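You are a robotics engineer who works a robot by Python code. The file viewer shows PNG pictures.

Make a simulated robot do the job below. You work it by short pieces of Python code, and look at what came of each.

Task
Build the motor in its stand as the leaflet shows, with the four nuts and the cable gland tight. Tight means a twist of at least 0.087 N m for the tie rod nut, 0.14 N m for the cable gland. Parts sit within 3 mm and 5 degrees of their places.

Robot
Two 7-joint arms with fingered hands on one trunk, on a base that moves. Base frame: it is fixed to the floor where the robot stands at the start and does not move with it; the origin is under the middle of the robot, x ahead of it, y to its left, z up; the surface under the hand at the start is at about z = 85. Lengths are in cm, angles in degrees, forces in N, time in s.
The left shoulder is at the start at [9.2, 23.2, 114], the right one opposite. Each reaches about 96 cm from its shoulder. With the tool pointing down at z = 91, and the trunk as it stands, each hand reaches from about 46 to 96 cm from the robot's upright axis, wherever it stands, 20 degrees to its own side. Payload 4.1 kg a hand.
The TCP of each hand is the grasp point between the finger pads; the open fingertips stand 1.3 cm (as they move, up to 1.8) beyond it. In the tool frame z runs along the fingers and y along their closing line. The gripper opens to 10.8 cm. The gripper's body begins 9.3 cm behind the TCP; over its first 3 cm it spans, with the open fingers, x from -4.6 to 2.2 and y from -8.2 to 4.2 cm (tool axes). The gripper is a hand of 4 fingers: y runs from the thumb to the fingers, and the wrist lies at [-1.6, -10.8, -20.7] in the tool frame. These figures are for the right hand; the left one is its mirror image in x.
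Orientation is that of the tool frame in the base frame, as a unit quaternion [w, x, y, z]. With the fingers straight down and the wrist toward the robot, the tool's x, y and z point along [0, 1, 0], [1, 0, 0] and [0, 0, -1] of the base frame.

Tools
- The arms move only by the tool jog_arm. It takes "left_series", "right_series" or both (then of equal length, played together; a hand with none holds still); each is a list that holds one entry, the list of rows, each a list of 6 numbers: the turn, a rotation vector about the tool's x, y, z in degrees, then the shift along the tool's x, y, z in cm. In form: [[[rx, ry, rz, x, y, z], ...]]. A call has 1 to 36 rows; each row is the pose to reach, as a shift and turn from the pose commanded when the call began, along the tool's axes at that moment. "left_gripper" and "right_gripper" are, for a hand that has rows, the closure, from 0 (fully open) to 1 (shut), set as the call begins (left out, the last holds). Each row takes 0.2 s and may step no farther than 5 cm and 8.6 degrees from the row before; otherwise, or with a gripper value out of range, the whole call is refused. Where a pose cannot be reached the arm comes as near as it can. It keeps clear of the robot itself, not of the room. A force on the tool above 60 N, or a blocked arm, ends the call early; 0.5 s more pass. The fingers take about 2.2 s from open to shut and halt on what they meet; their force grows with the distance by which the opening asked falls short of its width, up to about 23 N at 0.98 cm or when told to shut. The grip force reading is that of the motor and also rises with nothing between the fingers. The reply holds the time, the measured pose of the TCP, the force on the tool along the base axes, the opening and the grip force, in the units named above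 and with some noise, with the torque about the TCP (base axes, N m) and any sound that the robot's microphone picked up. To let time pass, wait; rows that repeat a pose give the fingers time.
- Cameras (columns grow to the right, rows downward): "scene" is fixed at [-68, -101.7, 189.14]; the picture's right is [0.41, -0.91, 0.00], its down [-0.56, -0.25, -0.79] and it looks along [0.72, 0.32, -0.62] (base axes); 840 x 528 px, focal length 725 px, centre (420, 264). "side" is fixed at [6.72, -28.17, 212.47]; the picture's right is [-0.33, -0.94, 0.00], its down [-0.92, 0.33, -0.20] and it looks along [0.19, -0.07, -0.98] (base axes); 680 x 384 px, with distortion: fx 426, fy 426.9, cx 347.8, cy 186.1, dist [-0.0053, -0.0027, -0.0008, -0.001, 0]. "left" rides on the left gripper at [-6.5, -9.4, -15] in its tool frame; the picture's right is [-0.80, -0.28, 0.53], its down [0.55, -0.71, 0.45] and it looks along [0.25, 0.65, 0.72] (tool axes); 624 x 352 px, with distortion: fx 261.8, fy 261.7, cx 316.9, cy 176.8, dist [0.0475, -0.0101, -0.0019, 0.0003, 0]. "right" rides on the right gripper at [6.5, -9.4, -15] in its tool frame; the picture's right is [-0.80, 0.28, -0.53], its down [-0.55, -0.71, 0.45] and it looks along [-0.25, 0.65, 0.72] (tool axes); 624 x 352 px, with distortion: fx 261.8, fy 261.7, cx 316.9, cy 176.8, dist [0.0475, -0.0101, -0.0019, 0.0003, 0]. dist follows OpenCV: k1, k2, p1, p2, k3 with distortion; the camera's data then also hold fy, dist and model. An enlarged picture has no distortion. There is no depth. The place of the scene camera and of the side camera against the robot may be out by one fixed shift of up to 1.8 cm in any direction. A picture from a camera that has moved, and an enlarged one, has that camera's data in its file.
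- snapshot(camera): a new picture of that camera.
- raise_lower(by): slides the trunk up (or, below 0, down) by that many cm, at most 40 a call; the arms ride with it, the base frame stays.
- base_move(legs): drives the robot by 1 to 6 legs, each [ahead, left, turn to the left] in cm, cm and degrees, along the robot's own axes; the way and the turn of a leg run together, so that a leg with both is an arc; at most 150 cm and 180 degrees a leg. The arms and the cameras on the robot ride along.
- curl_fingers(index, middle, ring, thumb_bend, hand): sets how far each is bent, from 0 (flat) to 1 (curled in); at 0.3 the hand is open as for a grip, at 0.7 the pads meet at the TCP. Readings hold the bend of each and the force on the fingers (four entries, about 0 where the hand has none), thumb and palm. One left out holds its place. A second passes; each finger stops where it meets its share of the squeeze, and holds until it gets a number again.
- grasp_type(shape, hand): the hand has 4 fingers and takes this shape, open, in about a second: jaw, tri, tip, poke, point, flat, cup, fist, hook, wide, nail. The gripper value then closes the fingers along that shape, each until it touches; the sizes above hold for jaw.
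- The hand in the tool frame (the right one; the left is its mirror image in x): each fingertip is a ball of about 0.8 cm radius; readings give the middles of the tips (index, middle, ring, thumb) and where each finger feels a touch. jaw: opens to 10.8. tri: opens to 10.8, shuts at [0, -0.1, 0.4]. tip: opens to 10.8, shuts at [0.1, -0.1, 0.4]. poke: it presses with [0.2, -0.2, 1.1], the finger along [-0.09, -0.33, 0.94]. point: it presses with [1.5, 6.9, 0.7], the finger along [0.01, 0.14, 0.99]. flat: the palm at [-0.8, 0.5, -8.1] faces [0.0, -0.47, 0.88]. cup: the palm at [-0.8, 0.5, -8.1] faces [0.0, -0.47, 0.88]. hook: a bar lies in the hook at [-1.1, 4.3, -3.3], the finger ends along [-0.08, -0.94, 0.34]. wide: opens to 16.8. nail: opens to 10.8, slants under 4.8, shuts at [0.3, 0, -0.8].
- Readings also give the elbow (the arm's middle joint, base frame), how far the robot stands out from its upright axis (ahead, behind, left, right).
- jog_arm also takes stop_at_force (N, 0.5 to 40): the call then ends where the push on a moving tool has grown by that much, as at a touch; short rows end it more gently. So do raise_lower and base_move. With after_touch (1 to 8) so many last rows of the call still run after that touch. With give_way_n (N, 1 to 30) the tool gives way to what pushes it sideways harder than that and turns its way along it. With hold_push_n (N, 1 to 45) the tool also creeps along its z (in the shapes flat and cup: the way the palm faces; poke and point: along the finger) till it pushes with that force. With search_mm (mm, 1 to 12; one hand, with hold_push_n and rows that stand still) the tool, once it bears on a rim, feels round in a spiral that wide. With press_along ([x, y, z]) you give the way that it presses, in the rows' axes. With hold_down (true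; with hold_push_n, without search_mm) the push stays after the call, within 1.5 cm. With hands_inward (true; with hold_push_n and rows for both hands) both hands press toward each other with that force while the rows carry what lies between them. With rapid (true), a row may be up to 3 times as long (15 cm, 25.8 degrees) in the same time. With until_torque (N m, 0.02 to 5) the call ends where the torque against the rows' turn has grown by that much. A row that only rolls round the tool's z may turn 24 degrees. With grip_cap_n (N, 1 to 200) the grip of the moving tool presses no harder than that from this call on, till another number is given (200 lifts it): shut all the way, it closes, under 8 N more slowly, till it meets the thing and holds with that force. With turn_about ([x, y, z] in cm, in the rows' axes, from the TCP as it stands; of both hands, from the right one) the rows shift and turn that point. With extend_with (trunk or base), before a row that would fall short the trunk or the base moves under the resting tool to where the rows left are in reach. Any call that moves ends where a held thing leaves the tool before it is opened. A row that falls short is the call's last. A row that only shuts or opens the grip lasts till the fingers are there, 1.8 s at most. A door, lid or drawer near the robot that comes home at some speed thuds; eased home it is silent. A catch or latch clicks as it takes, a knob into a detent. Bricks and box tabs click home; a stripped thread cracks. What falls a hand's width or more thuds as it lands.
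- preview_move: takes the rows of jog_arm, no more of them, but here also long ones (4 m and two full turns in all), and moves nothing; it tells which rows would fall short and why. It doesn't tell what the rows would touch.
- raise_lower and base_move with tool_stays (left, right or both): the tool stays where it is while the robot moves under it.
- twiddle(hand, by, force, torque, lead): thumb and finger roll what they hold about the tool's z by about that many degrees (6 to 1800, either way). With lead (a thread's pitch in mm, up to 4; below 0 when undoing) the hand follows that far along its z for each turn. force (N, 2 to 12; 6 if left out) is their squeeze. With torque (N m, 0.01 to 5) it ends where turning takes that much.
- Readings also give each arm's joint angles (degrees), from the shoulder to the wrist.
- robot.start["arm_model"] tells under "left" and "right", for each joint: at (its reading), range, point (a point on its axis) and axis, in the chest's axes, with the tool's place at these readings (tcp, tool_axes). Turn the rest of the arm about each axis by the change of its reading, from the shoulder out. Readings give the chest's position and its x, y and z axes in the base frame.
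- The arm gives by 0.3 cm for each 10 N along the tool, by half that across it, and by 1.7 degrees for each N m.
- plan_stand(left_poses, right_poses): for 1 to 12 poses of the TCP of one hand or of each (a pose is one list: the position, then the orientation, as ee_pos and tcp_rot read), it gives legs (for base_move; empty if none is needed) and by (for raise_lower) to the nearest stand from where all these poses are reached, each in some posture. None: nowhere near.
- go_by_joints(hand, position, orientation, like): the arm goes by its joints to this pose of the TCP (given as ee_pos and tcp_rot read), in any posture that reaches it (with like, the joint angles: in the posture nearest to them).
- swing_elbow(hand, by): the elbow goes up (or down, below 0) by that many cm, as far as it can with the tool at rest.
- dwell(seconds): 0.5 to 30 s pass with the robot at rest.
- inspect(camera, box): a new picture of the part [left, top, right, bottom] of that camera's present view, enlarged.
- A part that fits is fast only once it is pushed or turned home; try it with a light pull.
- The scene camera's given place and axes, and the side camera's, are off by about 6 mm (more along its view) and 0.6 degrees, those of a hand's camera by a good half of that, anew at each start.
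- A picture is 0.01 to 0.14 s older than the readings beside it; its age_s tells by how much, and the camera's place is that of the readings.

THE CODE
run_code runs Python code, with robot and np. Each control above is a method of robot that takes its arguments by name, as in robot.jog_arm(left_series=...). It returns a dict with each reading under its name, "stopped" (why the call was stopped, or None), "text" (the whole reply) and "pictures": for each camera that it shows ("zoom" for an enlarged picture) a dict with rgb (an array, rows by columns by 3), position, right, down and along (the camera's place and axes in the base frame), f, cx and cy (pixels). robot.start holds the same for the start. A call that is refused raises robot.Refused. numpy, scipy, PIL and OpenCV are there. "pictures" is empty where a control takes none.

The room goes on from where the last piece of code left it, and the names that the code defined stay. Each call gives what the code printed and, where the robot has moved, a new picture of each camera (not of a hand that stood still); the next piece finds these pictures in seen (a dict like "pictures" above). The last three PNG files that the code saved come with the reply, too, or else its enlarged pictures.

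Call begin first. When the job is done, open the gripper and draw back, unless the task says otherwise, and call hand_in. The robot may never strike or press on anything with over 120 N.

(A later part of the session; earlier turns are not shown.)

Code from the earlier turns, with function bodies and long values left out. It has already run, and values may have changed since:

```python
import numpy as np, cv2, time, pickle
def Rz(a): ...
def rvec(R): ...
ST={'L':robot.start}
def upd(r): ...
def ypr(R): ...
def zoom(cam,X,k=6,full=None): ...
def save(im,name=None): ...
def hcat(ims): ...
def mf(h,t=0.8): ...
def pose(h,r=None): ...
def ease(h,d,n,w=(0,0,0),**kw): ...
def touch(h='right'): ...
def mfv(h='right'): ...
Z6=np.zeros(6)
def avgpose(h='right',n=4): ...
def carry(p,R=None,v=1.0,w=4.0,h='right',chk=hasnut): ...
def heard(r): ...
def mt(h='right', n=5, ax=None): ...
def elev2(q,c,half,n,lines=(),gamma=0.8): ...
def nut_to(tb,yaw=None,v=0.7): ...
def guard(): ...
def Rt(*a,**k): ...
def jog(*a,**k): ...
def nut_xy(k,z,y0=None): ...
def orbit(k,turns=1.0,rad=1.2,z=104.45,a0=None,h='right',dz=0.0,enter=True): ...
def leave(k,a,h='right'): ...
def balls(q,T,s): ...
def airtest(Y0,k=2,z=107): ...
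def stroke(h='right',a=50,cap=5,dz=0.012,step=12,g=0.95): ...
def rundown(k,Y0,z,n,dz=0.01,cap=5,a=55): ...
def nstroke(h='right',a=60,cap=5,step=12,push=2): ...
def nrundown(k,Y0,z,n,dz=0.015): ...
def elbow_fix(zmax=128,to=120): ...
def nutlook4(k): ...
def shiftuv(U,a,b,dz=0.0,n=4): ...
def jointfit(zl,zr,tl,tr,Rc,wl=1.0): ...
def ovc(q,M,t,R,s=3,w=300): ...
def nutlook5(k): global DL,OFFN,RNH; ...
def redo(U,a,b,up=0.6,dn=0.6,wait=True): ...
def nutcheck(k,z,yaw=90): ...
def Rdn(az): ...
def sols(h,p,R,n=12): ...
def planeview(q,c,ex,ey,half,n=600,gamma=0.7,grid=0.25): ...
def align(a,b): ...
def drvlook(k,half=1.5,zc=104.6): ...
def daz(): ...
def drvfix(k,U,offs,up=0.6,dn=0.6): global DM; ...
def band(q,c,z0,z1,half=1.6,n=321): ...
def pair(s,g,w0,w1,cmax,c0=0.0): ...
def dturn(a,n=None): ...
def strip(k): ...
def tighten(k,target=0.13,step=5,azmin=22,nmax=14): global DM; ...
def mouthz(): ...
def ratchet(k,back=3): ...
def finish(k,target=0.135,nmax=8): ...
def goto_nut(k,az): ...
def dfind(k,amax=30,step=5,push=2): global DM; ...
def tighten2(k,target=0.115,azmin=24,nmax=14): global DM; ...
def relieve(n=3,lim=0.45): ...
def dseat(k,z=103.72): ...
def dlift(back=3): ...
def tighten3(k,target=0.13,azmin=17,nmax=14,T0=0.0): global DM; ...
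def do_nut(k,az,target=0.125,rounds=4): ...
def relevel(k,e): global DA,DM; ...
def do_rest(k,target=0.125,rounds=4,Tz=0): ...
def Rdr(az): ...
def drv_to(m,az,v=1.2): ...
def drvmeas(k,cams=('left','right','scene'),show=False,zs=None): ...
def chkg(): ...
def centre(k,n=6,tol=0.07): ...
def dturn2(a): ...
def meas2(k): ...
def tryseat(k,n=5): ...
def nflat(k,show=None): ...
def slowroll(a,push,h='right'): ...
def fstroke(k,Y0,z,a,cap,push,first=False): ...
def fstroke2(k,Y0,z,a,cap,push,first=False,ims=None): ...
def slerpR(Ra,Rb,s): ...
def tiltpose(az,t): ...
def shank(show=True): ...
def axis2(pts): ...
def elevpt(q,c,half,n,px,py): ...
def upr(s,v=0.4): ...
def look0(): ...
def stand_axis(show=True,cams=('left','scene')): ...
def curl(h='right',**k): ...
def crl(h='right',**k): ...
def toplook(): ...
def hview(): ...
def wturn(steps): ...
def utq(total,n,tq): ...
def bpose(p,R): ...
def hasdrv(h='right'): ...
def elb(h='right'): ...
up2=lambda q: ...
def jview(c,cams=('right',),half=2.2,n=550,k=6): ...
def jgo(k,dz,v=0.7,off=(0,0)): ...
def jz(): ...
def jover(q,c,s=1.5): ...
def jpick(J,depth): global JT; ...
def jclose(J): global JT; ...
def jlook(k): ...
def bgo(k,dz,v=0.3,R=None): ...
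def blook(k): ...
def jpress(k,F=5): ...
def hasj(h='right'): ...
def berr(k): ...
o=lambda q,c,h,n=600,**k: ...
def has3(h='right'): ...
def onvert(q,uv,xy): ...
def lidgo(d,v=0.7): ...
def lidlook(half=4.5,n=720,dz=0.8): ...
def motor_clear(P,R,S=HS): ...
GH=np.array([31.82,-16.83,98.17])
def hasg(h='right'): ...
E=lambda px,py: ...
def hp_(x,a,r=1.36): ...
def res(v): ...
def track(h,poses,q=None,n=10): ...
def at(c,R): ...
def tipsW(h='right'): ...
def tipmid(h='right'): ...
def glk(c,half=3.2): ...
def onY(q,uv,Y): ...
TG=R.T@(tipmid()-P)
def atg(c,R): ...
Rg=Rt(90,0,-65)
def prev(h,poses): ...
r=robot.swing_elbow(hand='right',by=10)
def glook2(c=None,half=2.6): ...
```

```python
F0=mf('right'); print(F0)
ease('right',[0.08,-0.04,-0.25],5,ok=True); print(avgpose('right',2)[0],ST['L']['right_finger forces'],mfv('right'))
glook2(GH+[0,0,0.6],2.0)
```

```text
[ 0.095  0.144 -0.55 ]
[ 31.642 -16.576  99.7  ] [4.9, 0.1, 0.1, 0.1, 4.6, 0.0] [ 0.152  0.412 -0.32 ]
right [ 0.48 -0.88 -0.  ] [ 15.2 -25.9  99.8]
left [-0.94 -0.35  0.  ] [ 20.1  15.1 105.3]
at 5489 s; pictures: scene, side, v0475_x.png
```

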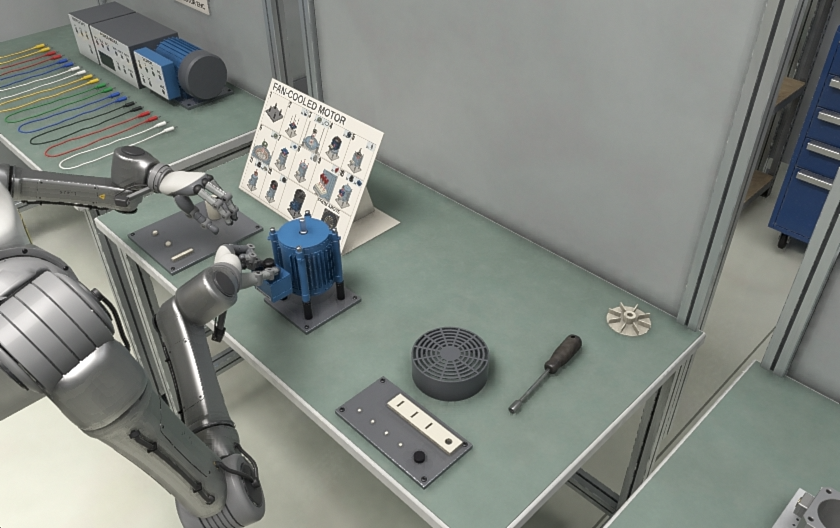

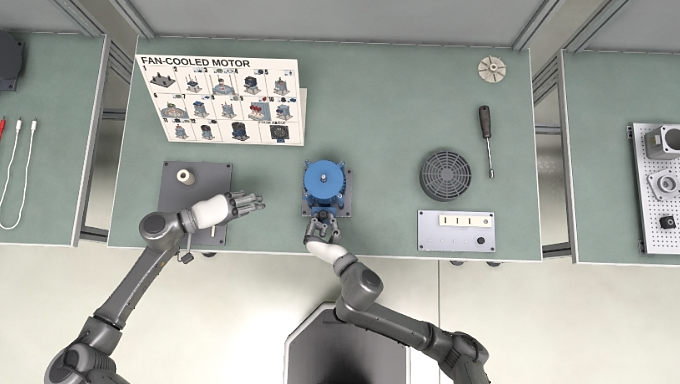

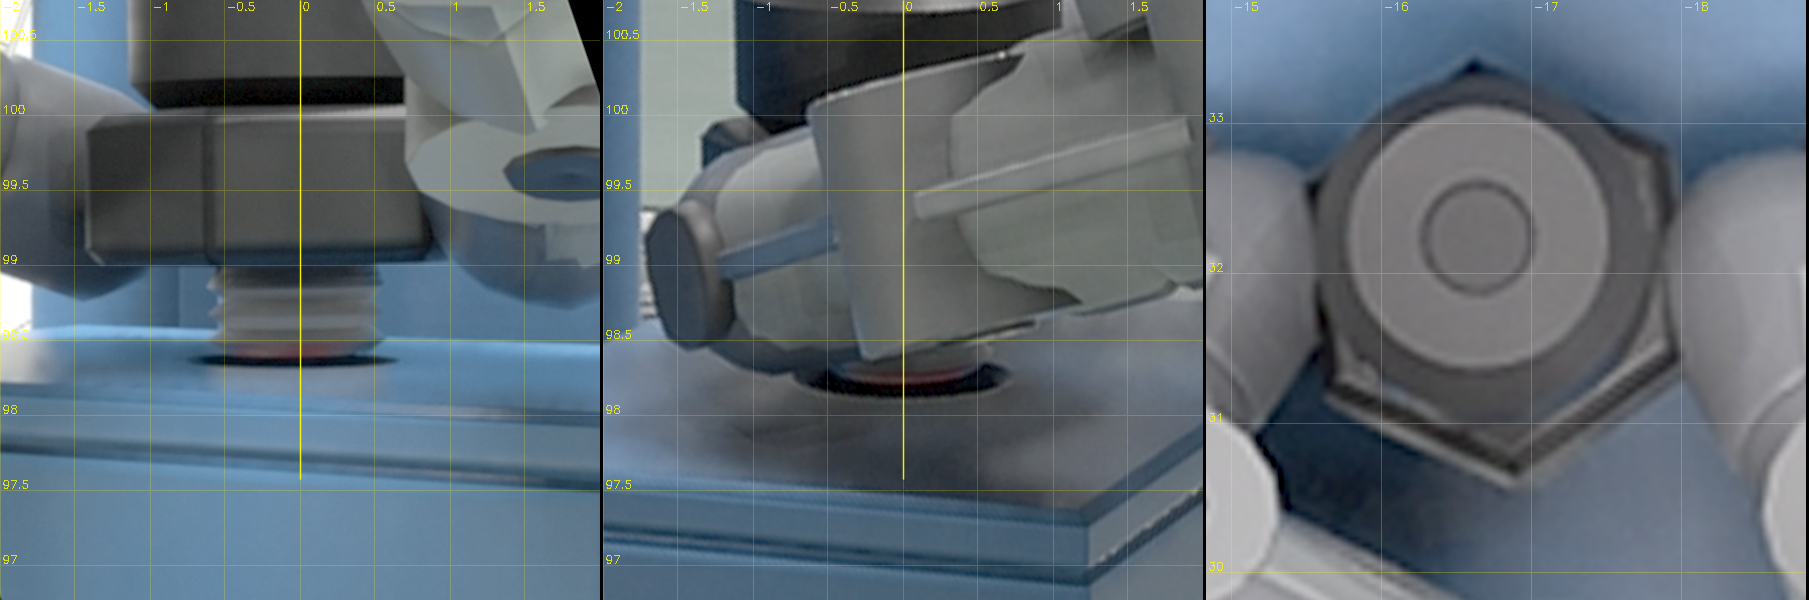

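```python
F0=mf('right',1.5); print(F0)
for i in range(4):
    r=ease('right',[0,0,-0.1],3,ok=True); F=mf('right',1.0); print(pose('right')[0],np.round(F-F0,2),ST['L']['right_finger forces'],touch('right'),heard(r))
    if (F-F0)[2]>0.8: break
glook2(GH+[0,0,0.6],2.0)
```

```text
[-0.056  0.482  0.11 ]
[ 31.665 -16.691  99.51 ] [-1.29  0.5   0.11] [5.7, 0.0, 0.0, 0.0, 4.4, 0.1] [[0.03, 1.19, 0.52], None, None, [0.0, -1.28, 0.2]] []
[ 31.67  -16.732  99.56 ] [-0.16  0.64 -1.4 ] [5.8, 0.1, 0.0, 0.0, 4.4, 0.0] [[0.02, 1.13, 0.6], None, None, [-0.09, -1.24, 0.23]] []
[ 31.666 -16.723  99.54 ] [ 0.49  0.71 -0.8 ] [5.5, 0.0, 0.0, 0.1, 4.4, 0.0] [[0.0, 1.02, 0.47], None, None, [-0.17, -1.34, 0.18]] []
[ 31.709 -16.695  99.45 ] [0.51 0.36 2.64] [5.0, 0.1, 0.0, 0.0, 4.4, 0.0] [[-0.02, 1.14, 0.5], None, None, [-0.08, -1.35, 0.28]] []
right [ 0.48 -0.88 -0.  ] [ 15.3 -26.   99.5]
left [-0.94 -0.35  0.  ] [ 20.1  15.1 105.3]
at 5499 s; pictures: scene, side, v0476_x.png
```

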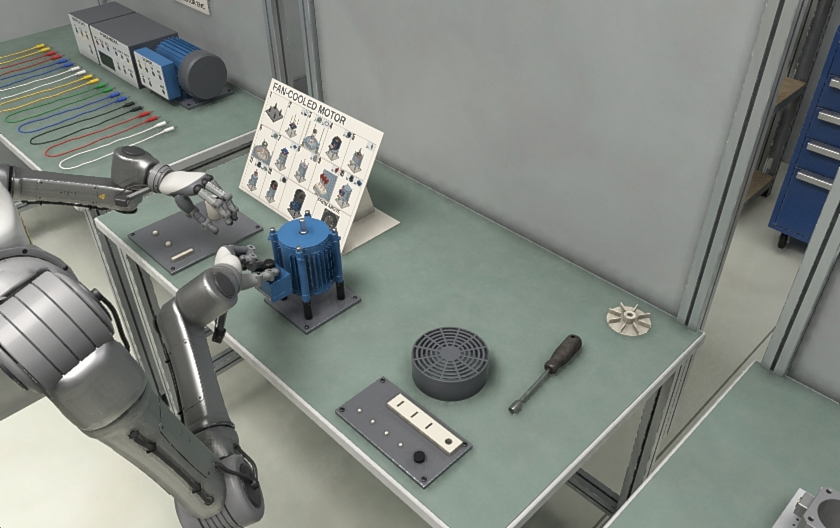

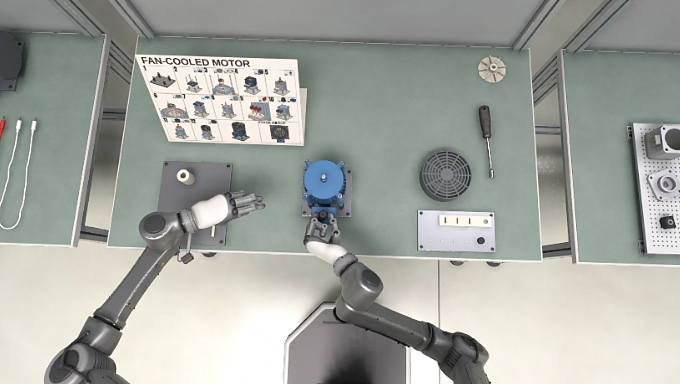

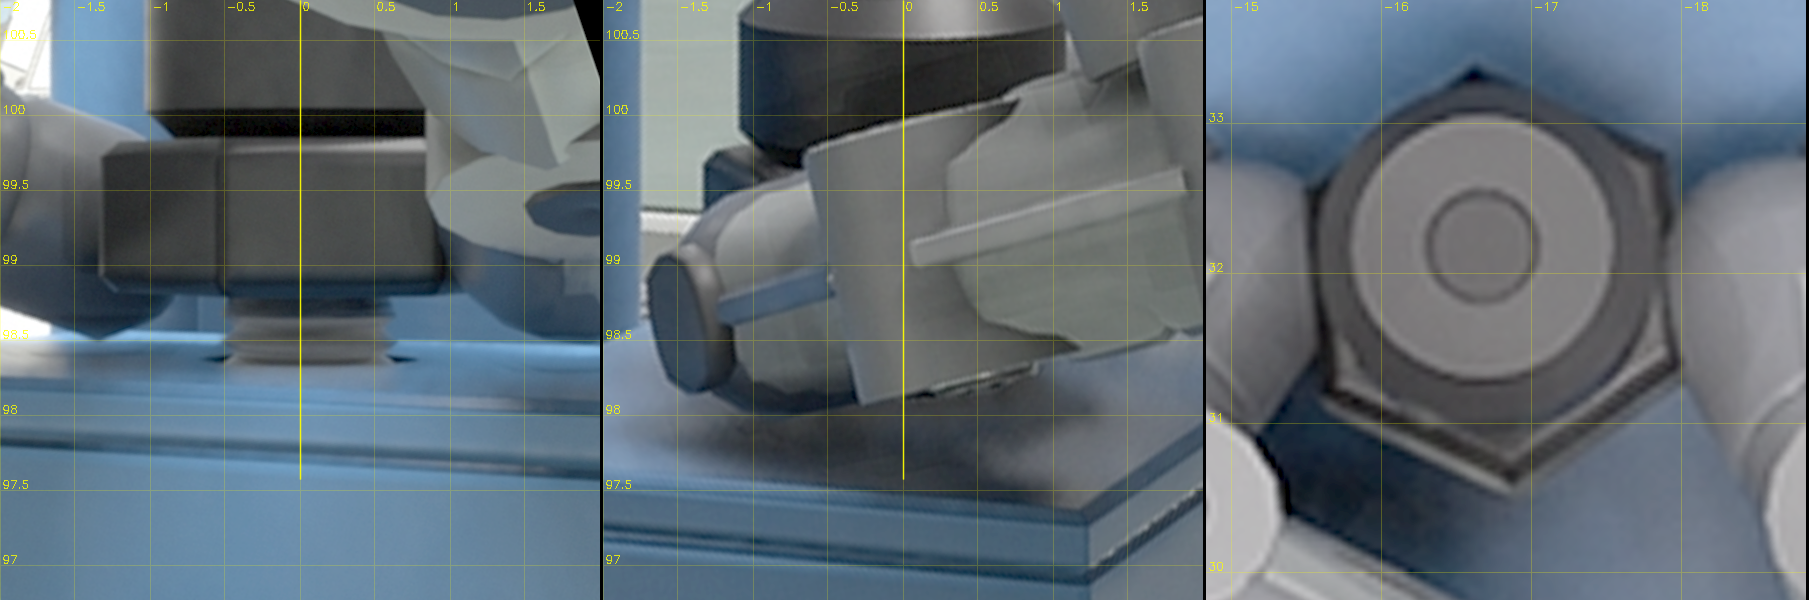

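```python
Pm,Rm=avgpose('right',4); tm=tipmid()-pose('right')[0]+Pm; print(Pm,tm)
GX=tm[:2].copy()
def gturn(ang,n,dz=0.0,ax=None,**kw):
    ax=GX if ax is None else ax
    P,R=pose('right'); A=np.r_[ax,P[2]]; rows=[]
    for s in np.arange(1,n+1)/n:
        Q=Rz(ang*s); Pn=A+Q@(P-A)+[0,0,dz*s]; rows.append(np.r_[R.T@np.array([0,0,ang*s]),R.T@(Pn-P)])
    return jog('right',rows,ok=True,**kw)
print(Rz(10)[0])
r=gturn(-20,8,dz=0.03); T,F,s=mt('right',2,GX); print(r['stopped'],heard(r),pose('right')[0],ypr(pose('right')[1]),'T',T.round(3),'F',F.round(1),ST['L']['right_finger forces'],touch('right'))
r=gturn(-20,8,dz=-0.01); T,F,s=mt('right',2,GX); print(r['stopped'],heard(r),pose('right')[0],ypr(pose('right')[1]),'T',T.round(3),'F',F.round(1),ST['L']['right_finger forces'],touch('right'))
print(ST['L']['right_joint angles'],elb('right'))
glook2(GH+[0,0,0.6],2.0)
```

```text
[ 31.706 -16.694  99.45 ] [ 32.011 -16.885  99.313]
[ 0.985 -0.174  0.   ]
None [] [ 31.681 -16.621  99.32 ] [ 69.797  -0.117 -65.08 ] T [ 0.005 -0.001  0.007] F [0.4 2.  1.1] [6.2, 0.0, 0.1, 0.0, 4.4, 0.0] [[0.01, 1.13, 0.59], None, None, [-0.05, -1.3, 0.2]]
None [] [ 31.66  -16.511  99.22 ] [ 49.819  -0.219 -65.072] T [ 0.015 -0.034  0.022] F [1.  1.1 1.3] [5.9, 0.1, 0.0, 0.0, 4.6, 0.1] [[0.0, 1.05, 0.51], None, None, [-0.07, -1.29, 0.14]]
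[20.7, -3.6, -65.1, 94.0, -49.7, -81.5, -2.8] [ -0.6 -42.9  98.4]
right [-0.2  -0.98  0.  ] [ 13.1 -13.1  99.4]
left [-0.94 -0.35  0.  ] [ 20.1  15.1 105.3]
at 5508 s; pictures: scene, right, side, v0477_x.png
```

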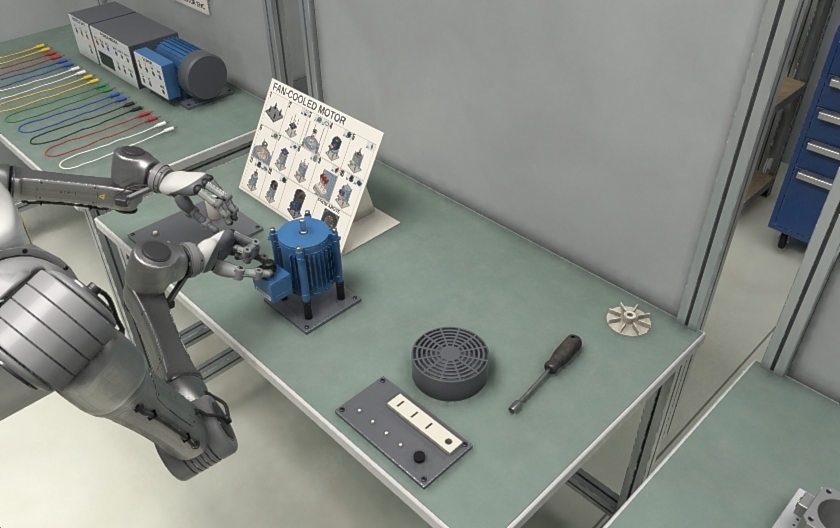

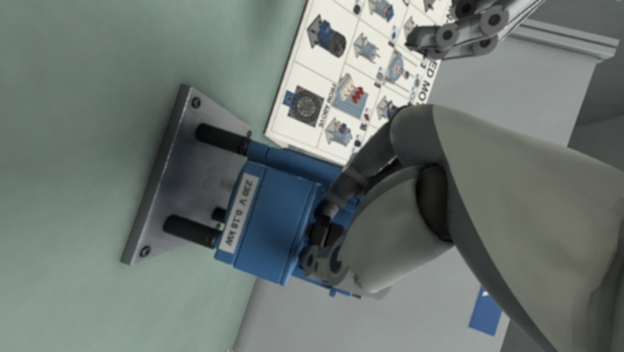

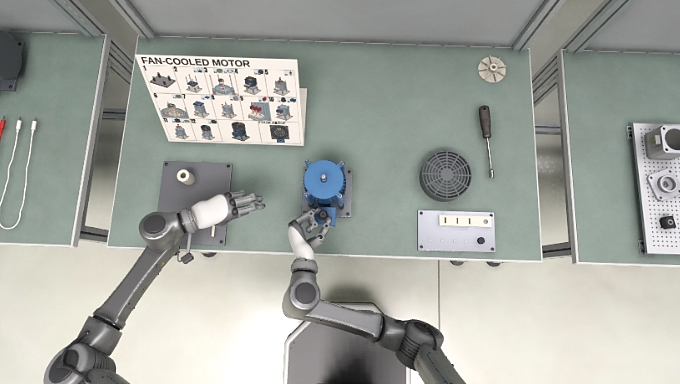

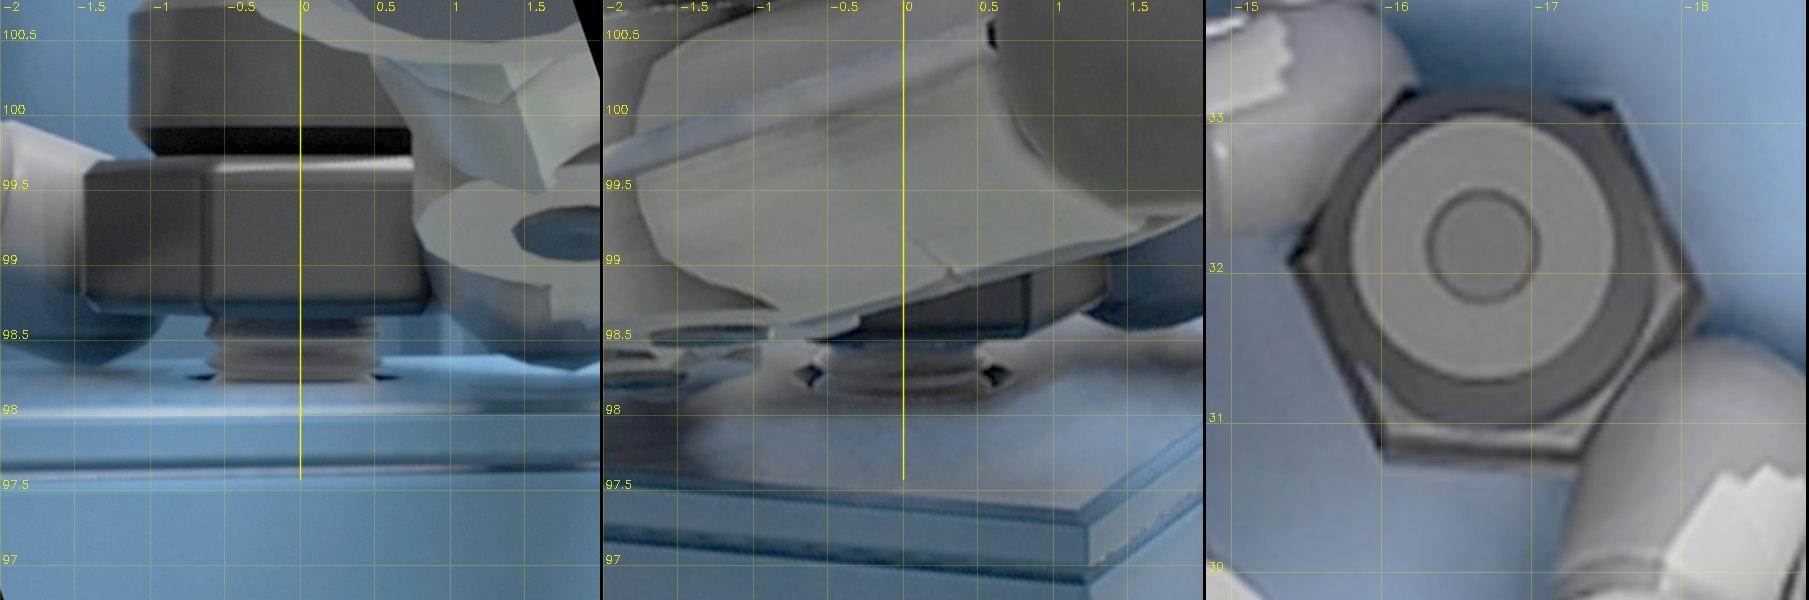

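```python
def garc(y1,z,n,lean=65,ax=None,**kw):
    ax=GX if ax is None else ax
    P,R=pose('right'); y0,p0,r0=ypr(R); c0=P+R@TG; c1=np.r_[ax,z]; rows=[]
    for s in np.arange(1,n+1)/n:
        Rn=Rt(y0+(y1-y0)*s,p0*(1-s),r0+(-lean-r0)*s); Pn=c0+(c1-c0)*min(1,2*s)-Rn@TG
        rows.append(np.r_[R.T@rvec(Rn@R.T),R.T@(Pn-P)])
    return jog('right',rows,ok=True,**kw)
def hexang():
    q2=zoom('side',GH+[0,0,1],6); return o(q2,GH+[0,0,1.0],2.2,330,gamma=0.6)
GX=np.array([31.98,-16.83])
def stroke(z,cap=6,y0=110,y1=50,ut=None,n=12,show=None):
    jog('right',[Z6]*4,grip=0.66,ok=True)
    r=garc(y0,z+0.1,10,stop_at_force=8)
    if r['stopped']: raise RuntimeError('back: '+str(r['stopped']))
    garc(y0,z,2)
    if show is not None: show.append(hexang())
    r=jog('right',[Z6]*5,grip=1.0,grip_cap_n=cap,ok=True); w0=r['right_gripper_width']; t0=touch('right'); c0=tipmid()
    kw={} if ut is None else dict(until_torque=ut)
    r=garc(y1,z,n,**kw); T,F,s=mt('right',1,GX)
    print('w',w0,ST['L']['right_gripper_width'],'c',c0.round(2),tipmid().round(2),'yaw',round(ypr(pose('right')[1])[0],1),r['stopped'] or '',heard(r),'T',round(T[2],3),'F',F.round(1),ST['L']['right_finger forces'][0],ST['L']['right_finger forces'][4],t0[0],t0[3])
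    return r,T
ims=[]
for i in range(2):
    stroke(99.35,show=ims); ims.append(hexang())
print(ST['L']['right_joint angles'],elb('right'))
save(hcat(ims)); glook2(GH+[0,0,0.6],2.0)
```

```text
w 1.97 1.83 c [ 31.92 -16.94  99.04] [ 31.86 -16.99  99.52] yaw 49.9  [] T 0.048 F [ 1.2 -1.3 -3.9] 5.7 6.4 [0.05, 0.97, 0.51] [-0.07, -1.47, 0.28]
w 1.9 1.78 c [ 32.03 -16.93  99.25] [ 31.88 -17.02  99.26] yaw 50.3  [] T 0.027 F [ 1.3 -0.9  0.2] 5.4 5.4 [-0.03, 1.0, 0.5] [-0.12, -1.57, 0.27]
[25.5, -0.9, -69.3, 94.6, -45.4, -85.6, 1.3] [  2.3 -44.   99.8]
right [-0.19 -0.98  0.  ] [ 13.3 -13.2  99.5]
left [-0.94 -0.34  0.  ] [ 20.1  15.1 105.4]
at 5530 s; pictures: scene, right, side, v0478_x.png, v0479_x.png
```

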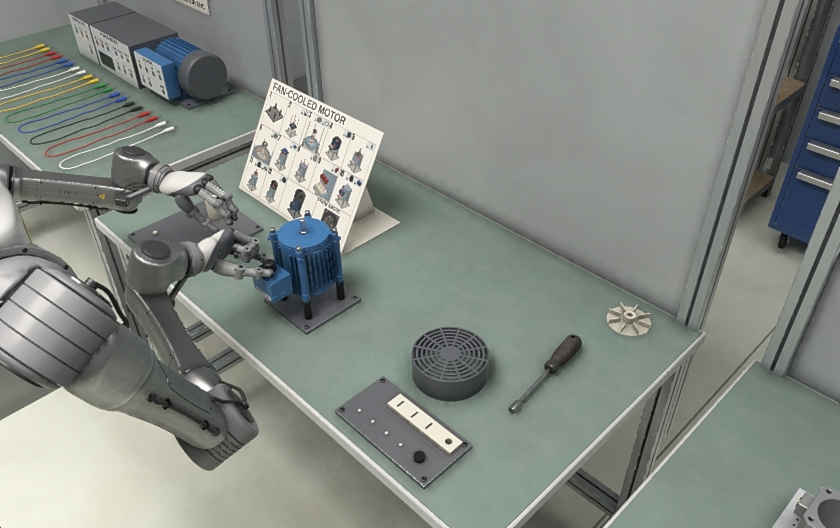

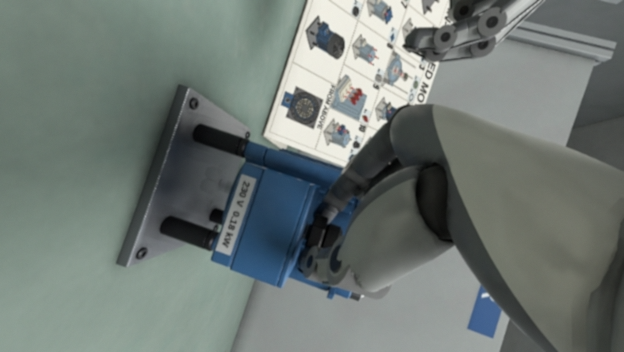

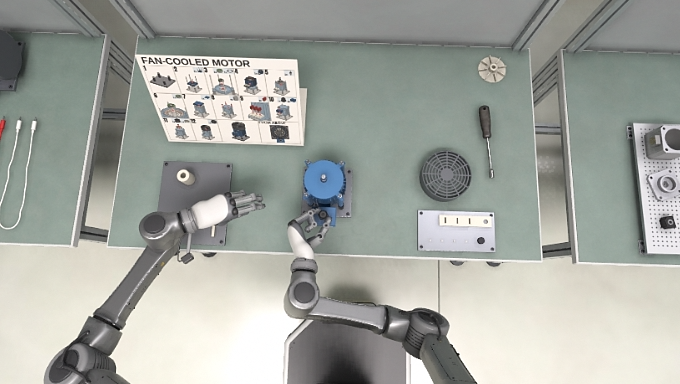

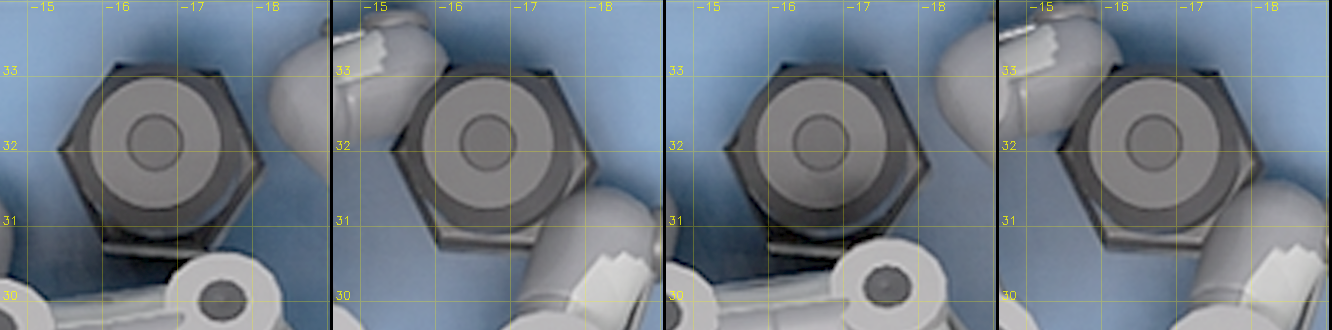

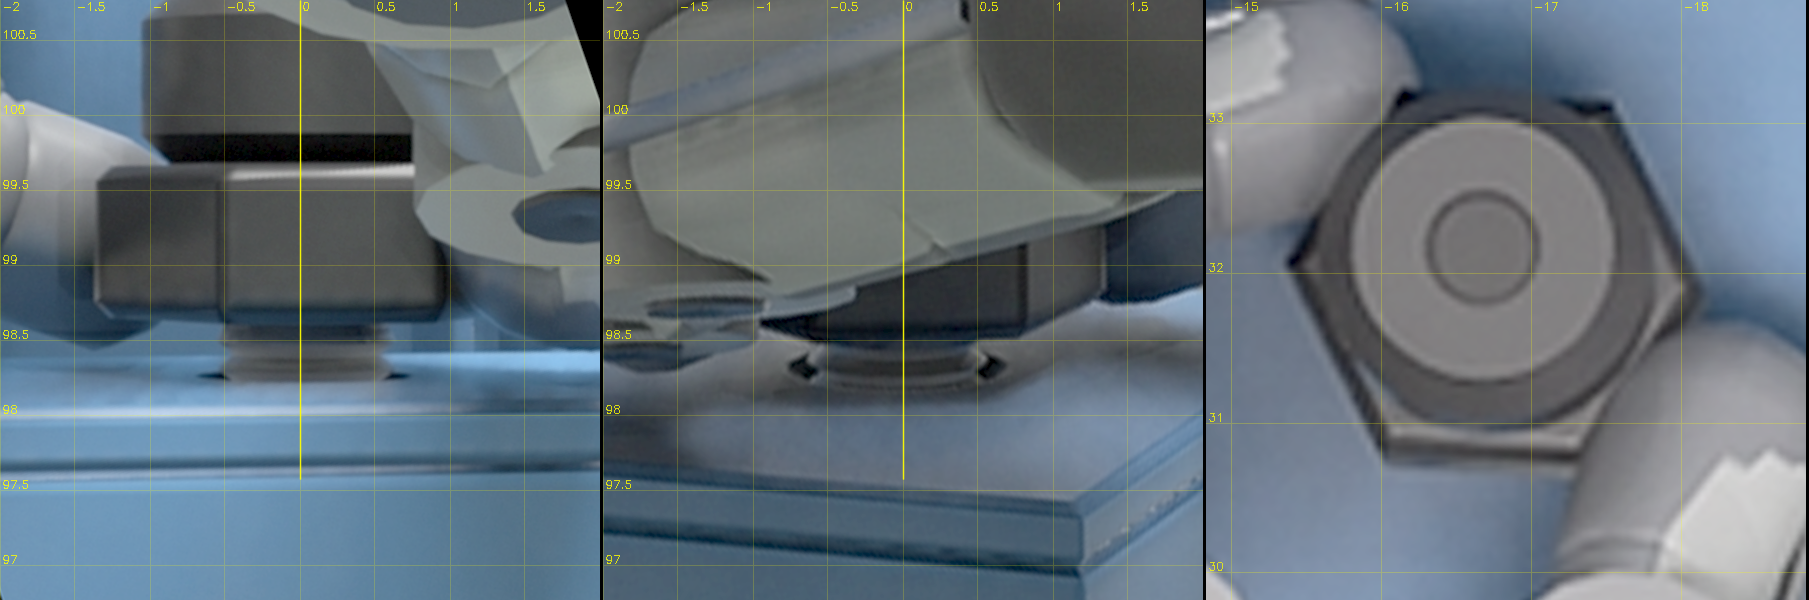

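```python
def stroke(z,cap=6,y0=110,y1=50,ut=None,n=12,show=None):
    jog('right',[Z6]*4,grip=0.66,ok=True)
    r=garc(y0,z+0.03,10,stop_at_force=8)
    if r['stopped']: raise RuntimeError('back: '+str(r['stopped']))
    e=np.r_[GX,z]-tipmid()
    if np.abs(e).max()>0.13: ease('right',0.55*e,2,ok=True)
    if show is not None: show.append(hexang())
    r=jog('right',[Z6]*5,grip=1.0,grip_cap_n=cap,ok=True); w0=r['right_gripper_width']; t0=touch('right'); c0=tipmid()
    kw={} if ut is None else dict(until_torque=ut)
    r=gturn(y1-y0,n,dz=0.0,ax=c0[:2]*0.5+GX*0.5,**kw); T,F,s=mt('right',1,GX)
    print('w',w0,ST['L']['right_gripper_width'],'c',c0.round(2),tipmid().round(2),'yaw',round(ypr(pose('right')[1])[0],1),r['stopped'] or '',heard(r),'T',round(T[2],3),'F',F.round(1),ST['L']['right_finger forces'][0],ST['L']['right_finger forces'][4],t0[0],t0[3])
    return r,T
ims=[]
for i in range(6):
    r,T=stroke(99.28); ims.append(hexang())
    if T[2]>0.08 or heard(r): break
print(ST['L']['right_joint angles'],elb('right'))
save(hcat(ims)); glook2(GH+[0,0,0.6],2.0)
```

```text
w 1.93 1.93 c [ 31.89 -16.83  99.3 ] [ 31.91 -16.93  99.41] yaw 49.8  [] T -0.008 F [-0.7  0.6  0. ] 5.6 5.6 [0.04, 1.08, 0.48] [-0.18, -1.43, 0.19]
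w 1.8 1.88 c [ 31.95 -16.82  99.22] [ 31.88 -16.89  99.19] yaw 50.0  [] T 0.028 F [-0.1  0.7 -0.4] 6.5 5.6 [0.06, 1.21, 0.46] [-0.06, -1.31, 0.2]
w 2.14 2.13 c [ 32.04 -16.89  99.28] [ 31.9  -16.88  99.27] yaw 49.8  [] T 0.04 F [ 2.5 -0.2  0.3] 5.7 4.5 [0.06, 1.31, 0.47] [0.01, -1.09, 0.22]
w 1.92 2.02 c [ 32.16 -16.86  99.2 ] [ 32.08 -16.9   99.09] yaw 50.0  [] T 0.007 F [1.7 0.2 0.6] 6.3 5.4 [0.0, 1.18, 0.45] [0.03, -1.17, 0.13]
w 1.98 1.94 c [ 31.94 -16.89  99.23] [ 31.91 -16.88  99.29] yaw 50.0  [] T 0.034 F [1.2 1.  0.3] 6.6 5.4 [0.14, 1.17, 0.51] [-0.04, -1.18, 0.23]
w 2.04 2.09 c [ 32.05 -16.83  99.14] [ 31.91 -17.01  99.23] yaw 50.0  [] T 0.016 F [ 2.4 -0.2 -0.1] 6.1 5.2 [0.02, 1.18, 0.53] [0.02, -1.37, 0.21]
[25.0, -0.9, -69.1, 94.8, -46.2, -85.4, 1.7] [  2.  -44.2  99.7]
right [-0.19 -0.98  0.  ] [ 13.2 -13.2  99.4]
left [-0.94 -0.35  0.  ] [ 20.1  15.1 105.4]
at 5594 s; pictures: scene, right, side, v0480_x.png, v0481_x.png
```

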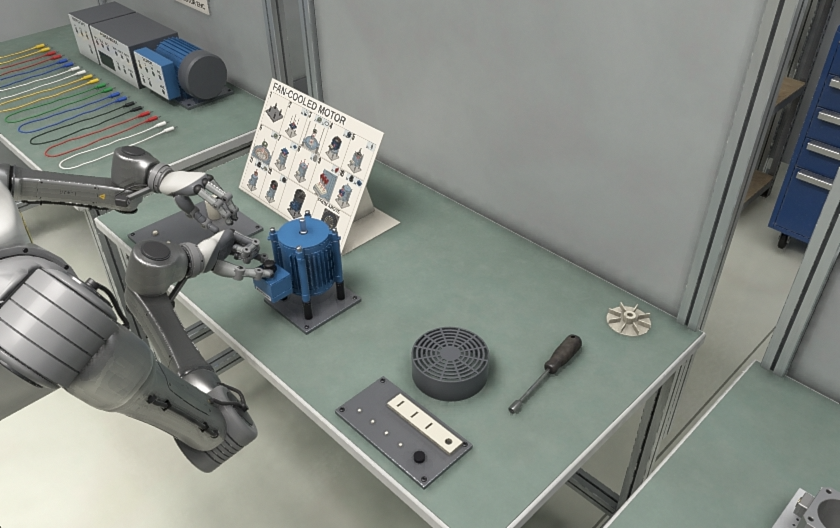

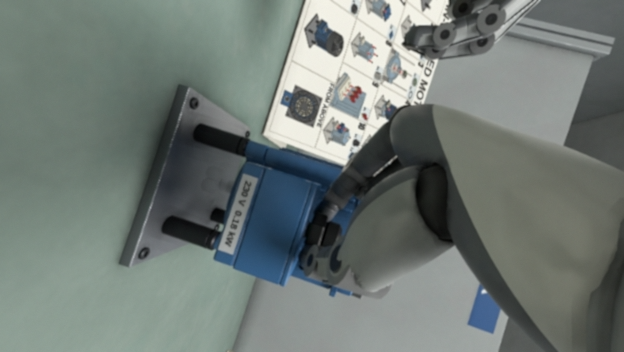

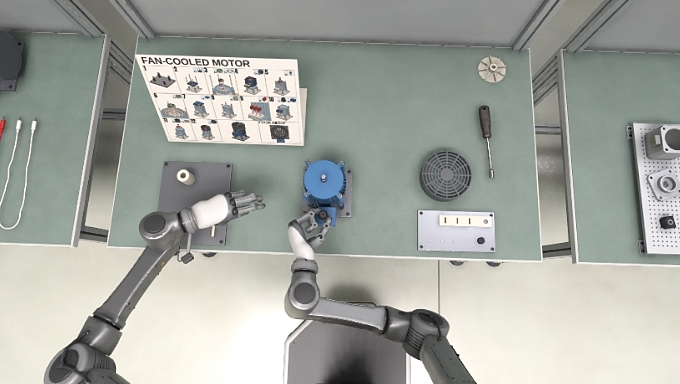

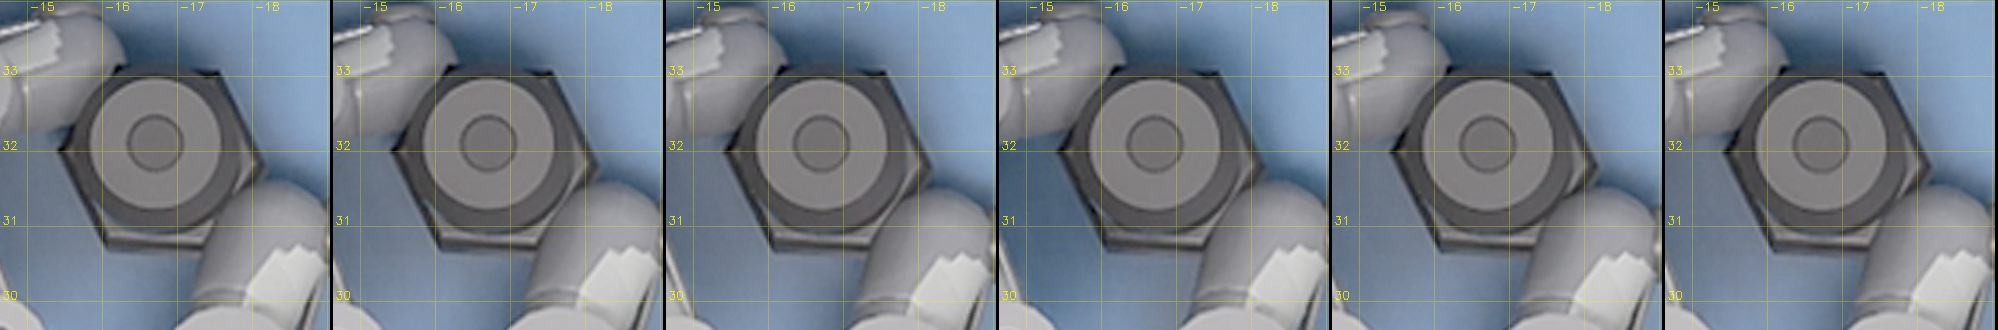

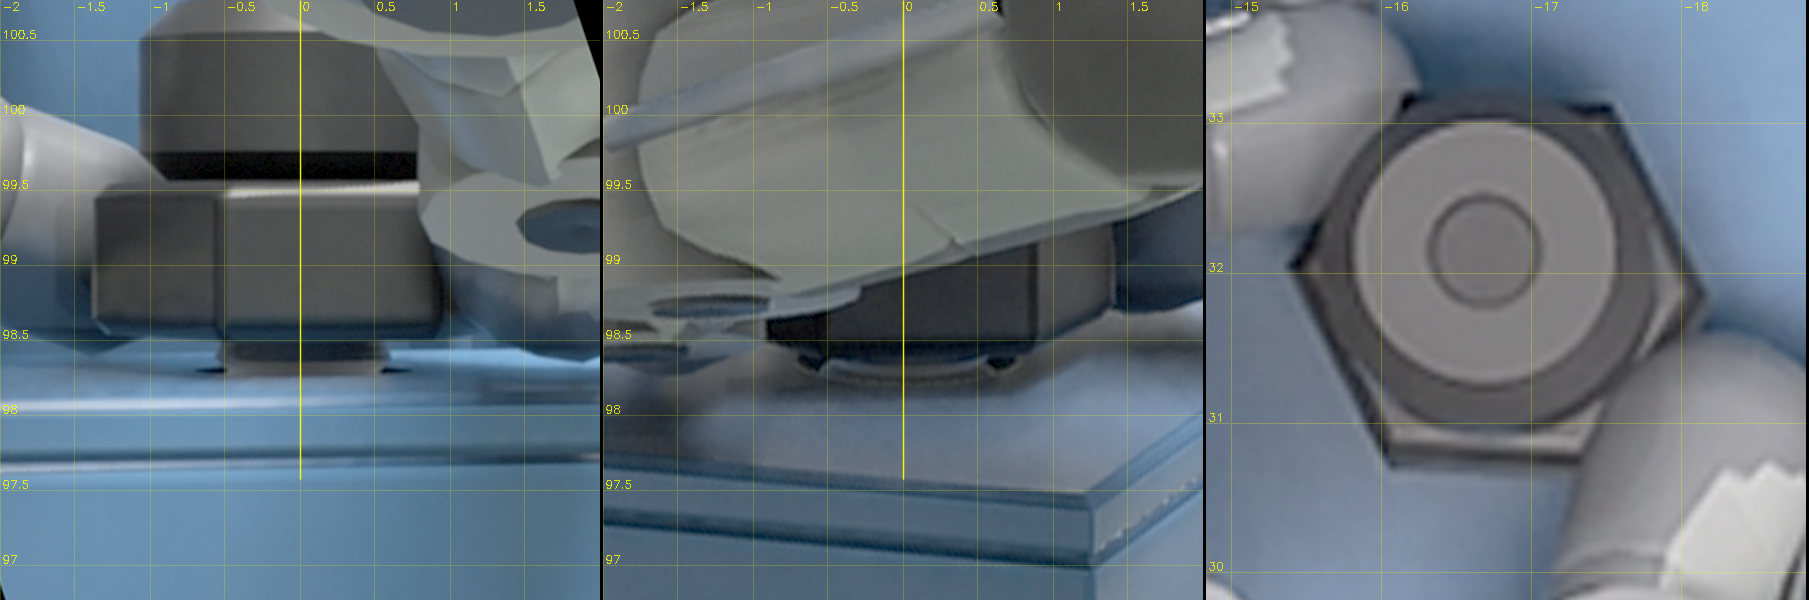

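```python
ims=[]
for i in range(7):
    r,T=stroke(99.24); ims.append(hexang())
    if T[2]>0.07 or heard(r): break
print(ST['L']['right_joint angles'],elb('right'))
save(hcat(ims[-6:])); glook2(GH+[0,0,0.6],2.0)
```

```text
w 2.09 2.0 c [ 32.02 -16.81  99.41] [ 31.93 -16.94  99.56] yaw 50.1  [] T 0.005 F [0.2 2.3 0. ] 6.9 5.2 [0.04, 1.16, 0.48] [-0.01, -1.27, 0.19]
w 1.99 1.87 c [ 32.09 -16.92  99.02] [ 31.92 -16.92  99.01] yaw 50.0  [] T -0.003 F [ 1.1 -0.6  0.3] 3.4 3.1 [0.05, 1.13, 0.68] [-0.1, -1.3, 0.19]
w 1.88 1.98 c [ 31.97 -16.86  99.32] [ 31.91 -16.93  99.25] yaw 49.9  [] T 0.003 F [ 0.5 -2.1  0.1] 5.4 7.1 [0.04, 1.14, 0.5] [-0.04, -1.35, 0.28]
w 2.18 2.02 c [ 32.   -16.91  99.25] [ 31.81 -16.86  99.16] yaw 49.9  [] T 0.015 F [-0.5 -1.2 -0.1] 4.9 6.3 [0.03, 1.2, 0.5] [0.03, -1.31, 0.15]
w 2.11 2.06 c [ 32.08 -16.86  99.32] [ 31.9  -16.8   99.35] yaw 50.0  [] T 0.031 F [ 0.6  2.5 -0.3] 7.1 4.8 [0.05, 1.16, 0.41] [-0.03, -1.28, 0.18]
w 1.9 1.89 c [ 32.07 -16.73  99.28] [ 32.   -16.73  99.29] yaw 50.2  [] T 0.01 F [1.9 1.4 0.3] 7.0 5.0 [-0.01, 1.29, 0.53] [0.05, -1.34, 0.2]
w 1.96 2.03 c [ 31.97 -16.85  99.08] [ 31.81 -16.82  99.15] yaw 49.8  [] T 0.015 F [-0.2  1.4 -0. ] 6.5 5.7 [0.1, 1.27, 0.47] [-0.08, -1.25, 0.2]
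[24.9, -1.2, -68.9, 94.6, -46.1, -85.7, 0.9] [  1.9 -44.   99.4]
right [-0.2  -0.98  0.  ] [ 13.1 -13.1  99.4]
left [-0.94 -0.34  0.  ] [ 20.1  15.2 105.4]
at 5668 s; pictures: scene, side, v0482_x.png, v0483_x.png
```

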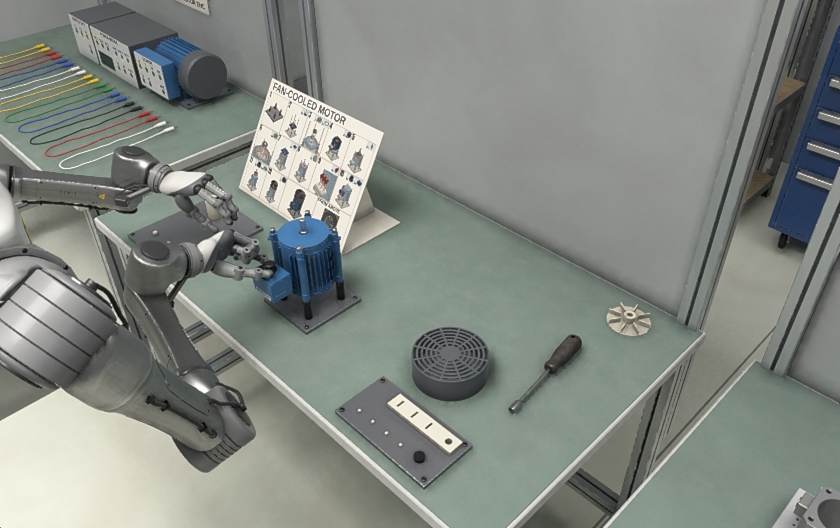

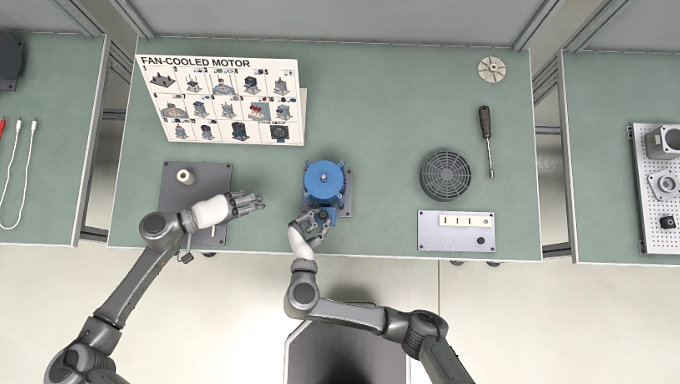

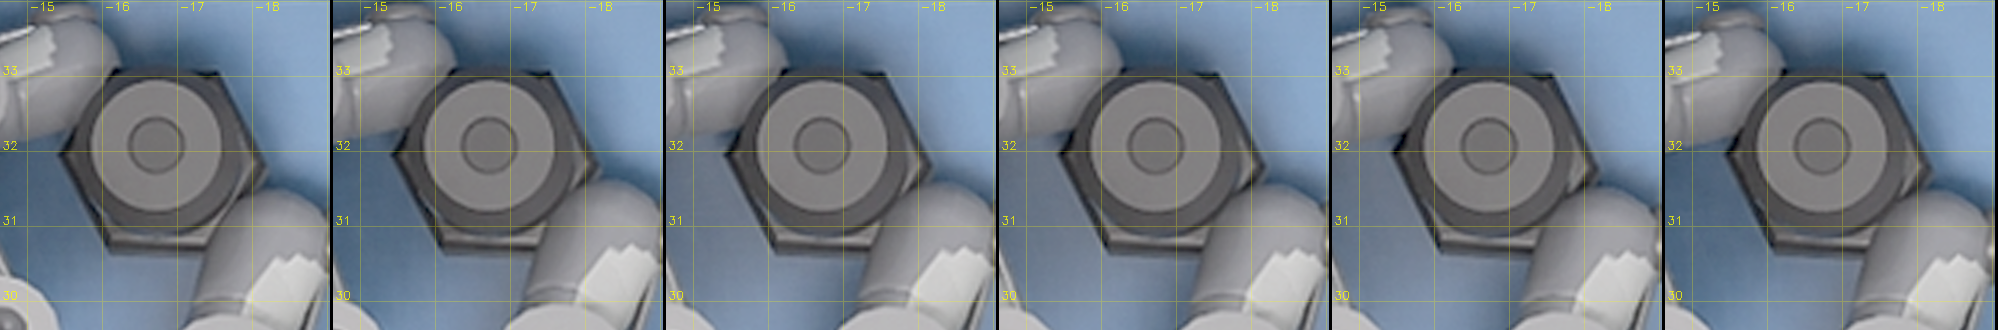

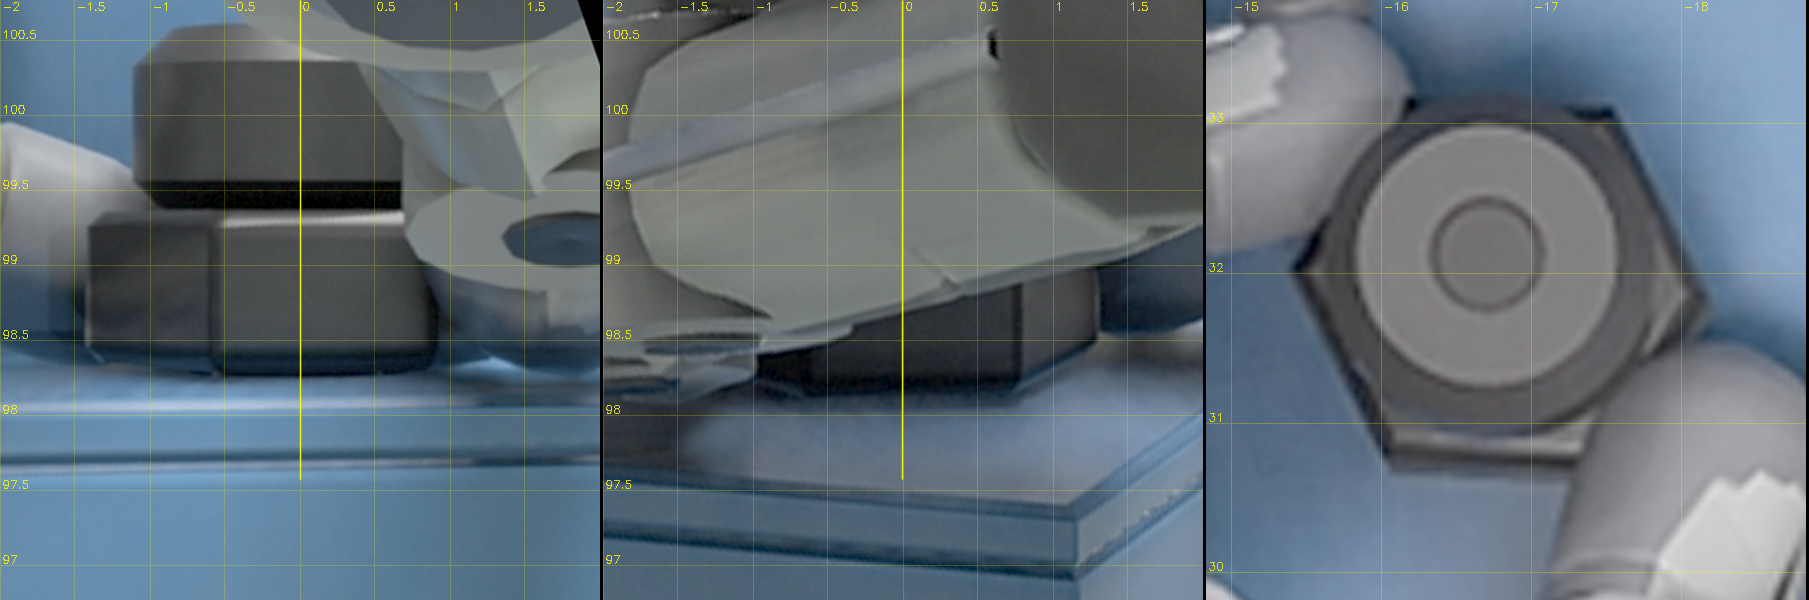

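```python
def hexa(q2=None):
    # angle (mod 60) of the hex's corners, from the side camera
    q2=zoom('side',GH+[0,0,1],6) if q2 is None else q2
    c=np.array([31.95,-16.72,98.7]); return q2
def gprep(z,y0,cap):
    jog('right',[Z6]*4,grip=0.66,ok=True)
    r=garc(y0,z+0.03,10,stop_at_force=8)
    if r['stopped']: raise RuntimeError('back: '+str(r['stopped']))
    for k in range(3):
        upd(robot.dwell(seconds=0.5)); e=np.r_[GX,z]-tipmid()
        if np.abs(e).max()>0.09: ease('right',0.55*e,2,ok=True)
        else: break
    T0,F0,s=mt('right',5,GX); print('base',T0.round(3),F0.round(2),round(s,3),tipmid().round(2))
    r=jog('right',[Z6]*6,grip=1.0,grip_cap_n=cap,ok=True); T,F,s=mt('right',3,GX)
    print('gripped',ST['L']['right_gripper_width'],ST['L']['right_finger forces'],T.round(3),F.round(1),touch('right'))
    return T0
def gstep(a,n=5,T0=0,m=3,**kw):
    r=gturn(-a,n,ax=GX,**kw); T,F,s=mt('right',m,GX); t=touch('right')
    print('yaw',round(ypr(pose('right')[1])[0],1),r['stopped'] or '',heard(r),'T',round(T[2]-T0,3),'+-',round(s,3),'F',F.round(1),'ff',ST['L']['right_finger forces'][0],ST['L']['right_finger forces'][4],'w',ST['L']['right_gripper_width'],t[0],t[3])
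    return T[2]-T0,r
T0=gprep(99.2,110,14)[2]
ims=[hexang()]
for i in range(6):
    t,r=gstep(10,T0=T0); ims.append(hexang())
    if t>0.07 or heard(r): break
save(hcat(ims[-6:]))
```

```text
base [ 0.013 -0.001 -0.012] [-0.1  -0.02  0.01] 0.013 [ 32.02 -16.83  99.13]
gripped 1.87 [12.8, 0.1, 0.0, 0.0, 11.8, 0.1] [-0.009 -0.012  0.032] [1.1 1.6 0.5] [[0.02, 1.21, 0.35], None, None, [0.01, -1.33, 0.26]]
yaw 99.9  [] T 0.04 +- 0.005 F [ 0.5  1.5 -0. ] ff 13.2 11.6 w 1.94 [-0.07, 1.16, 0.42] [0.0, -1.3, 0.18]
yaw 90.2  [] T 0.003 +- 0.008 F [ 1.  -0.7  0.1] ff 11.4 11.7 w 1.8 [0.02, 1.04, 0.45] [0.05, -1.29, 0.22]
yaw 80.0  [] T 0.043 +- 0.016 F [-0.5  1.6  0. ] ff 13.1 11.5 w 1.8 [-0.01, 1.23, 0.39] [0.03, -1.28, 0.31]
yaw 70.3  [] T 0.026 +- 0.038 F [-0.4  0.   0.2] ff 12.2 12.4 w 1.83 [0.06, 1.23, 0.37] [0.03, -1.3, 0.22]
yaw 59.9  [] T 0.019 +- 0.014 F [1.7 0.3 0.7] ff 12.8 11.3 w 1.81 [0.14, 1.25, 0.4] [0.02, -1.29, 0.24]
yaw 50.2  [] T 0.021 +- 0.024 F [ 1.5  1.4 -0.1] ff 13.2 10.8 w 1.83 [0.11, 1.28, 0.47] [0.06, -1.26, 0.21]
at 5698 s; pictures: scene, side, v0484_x.png
```

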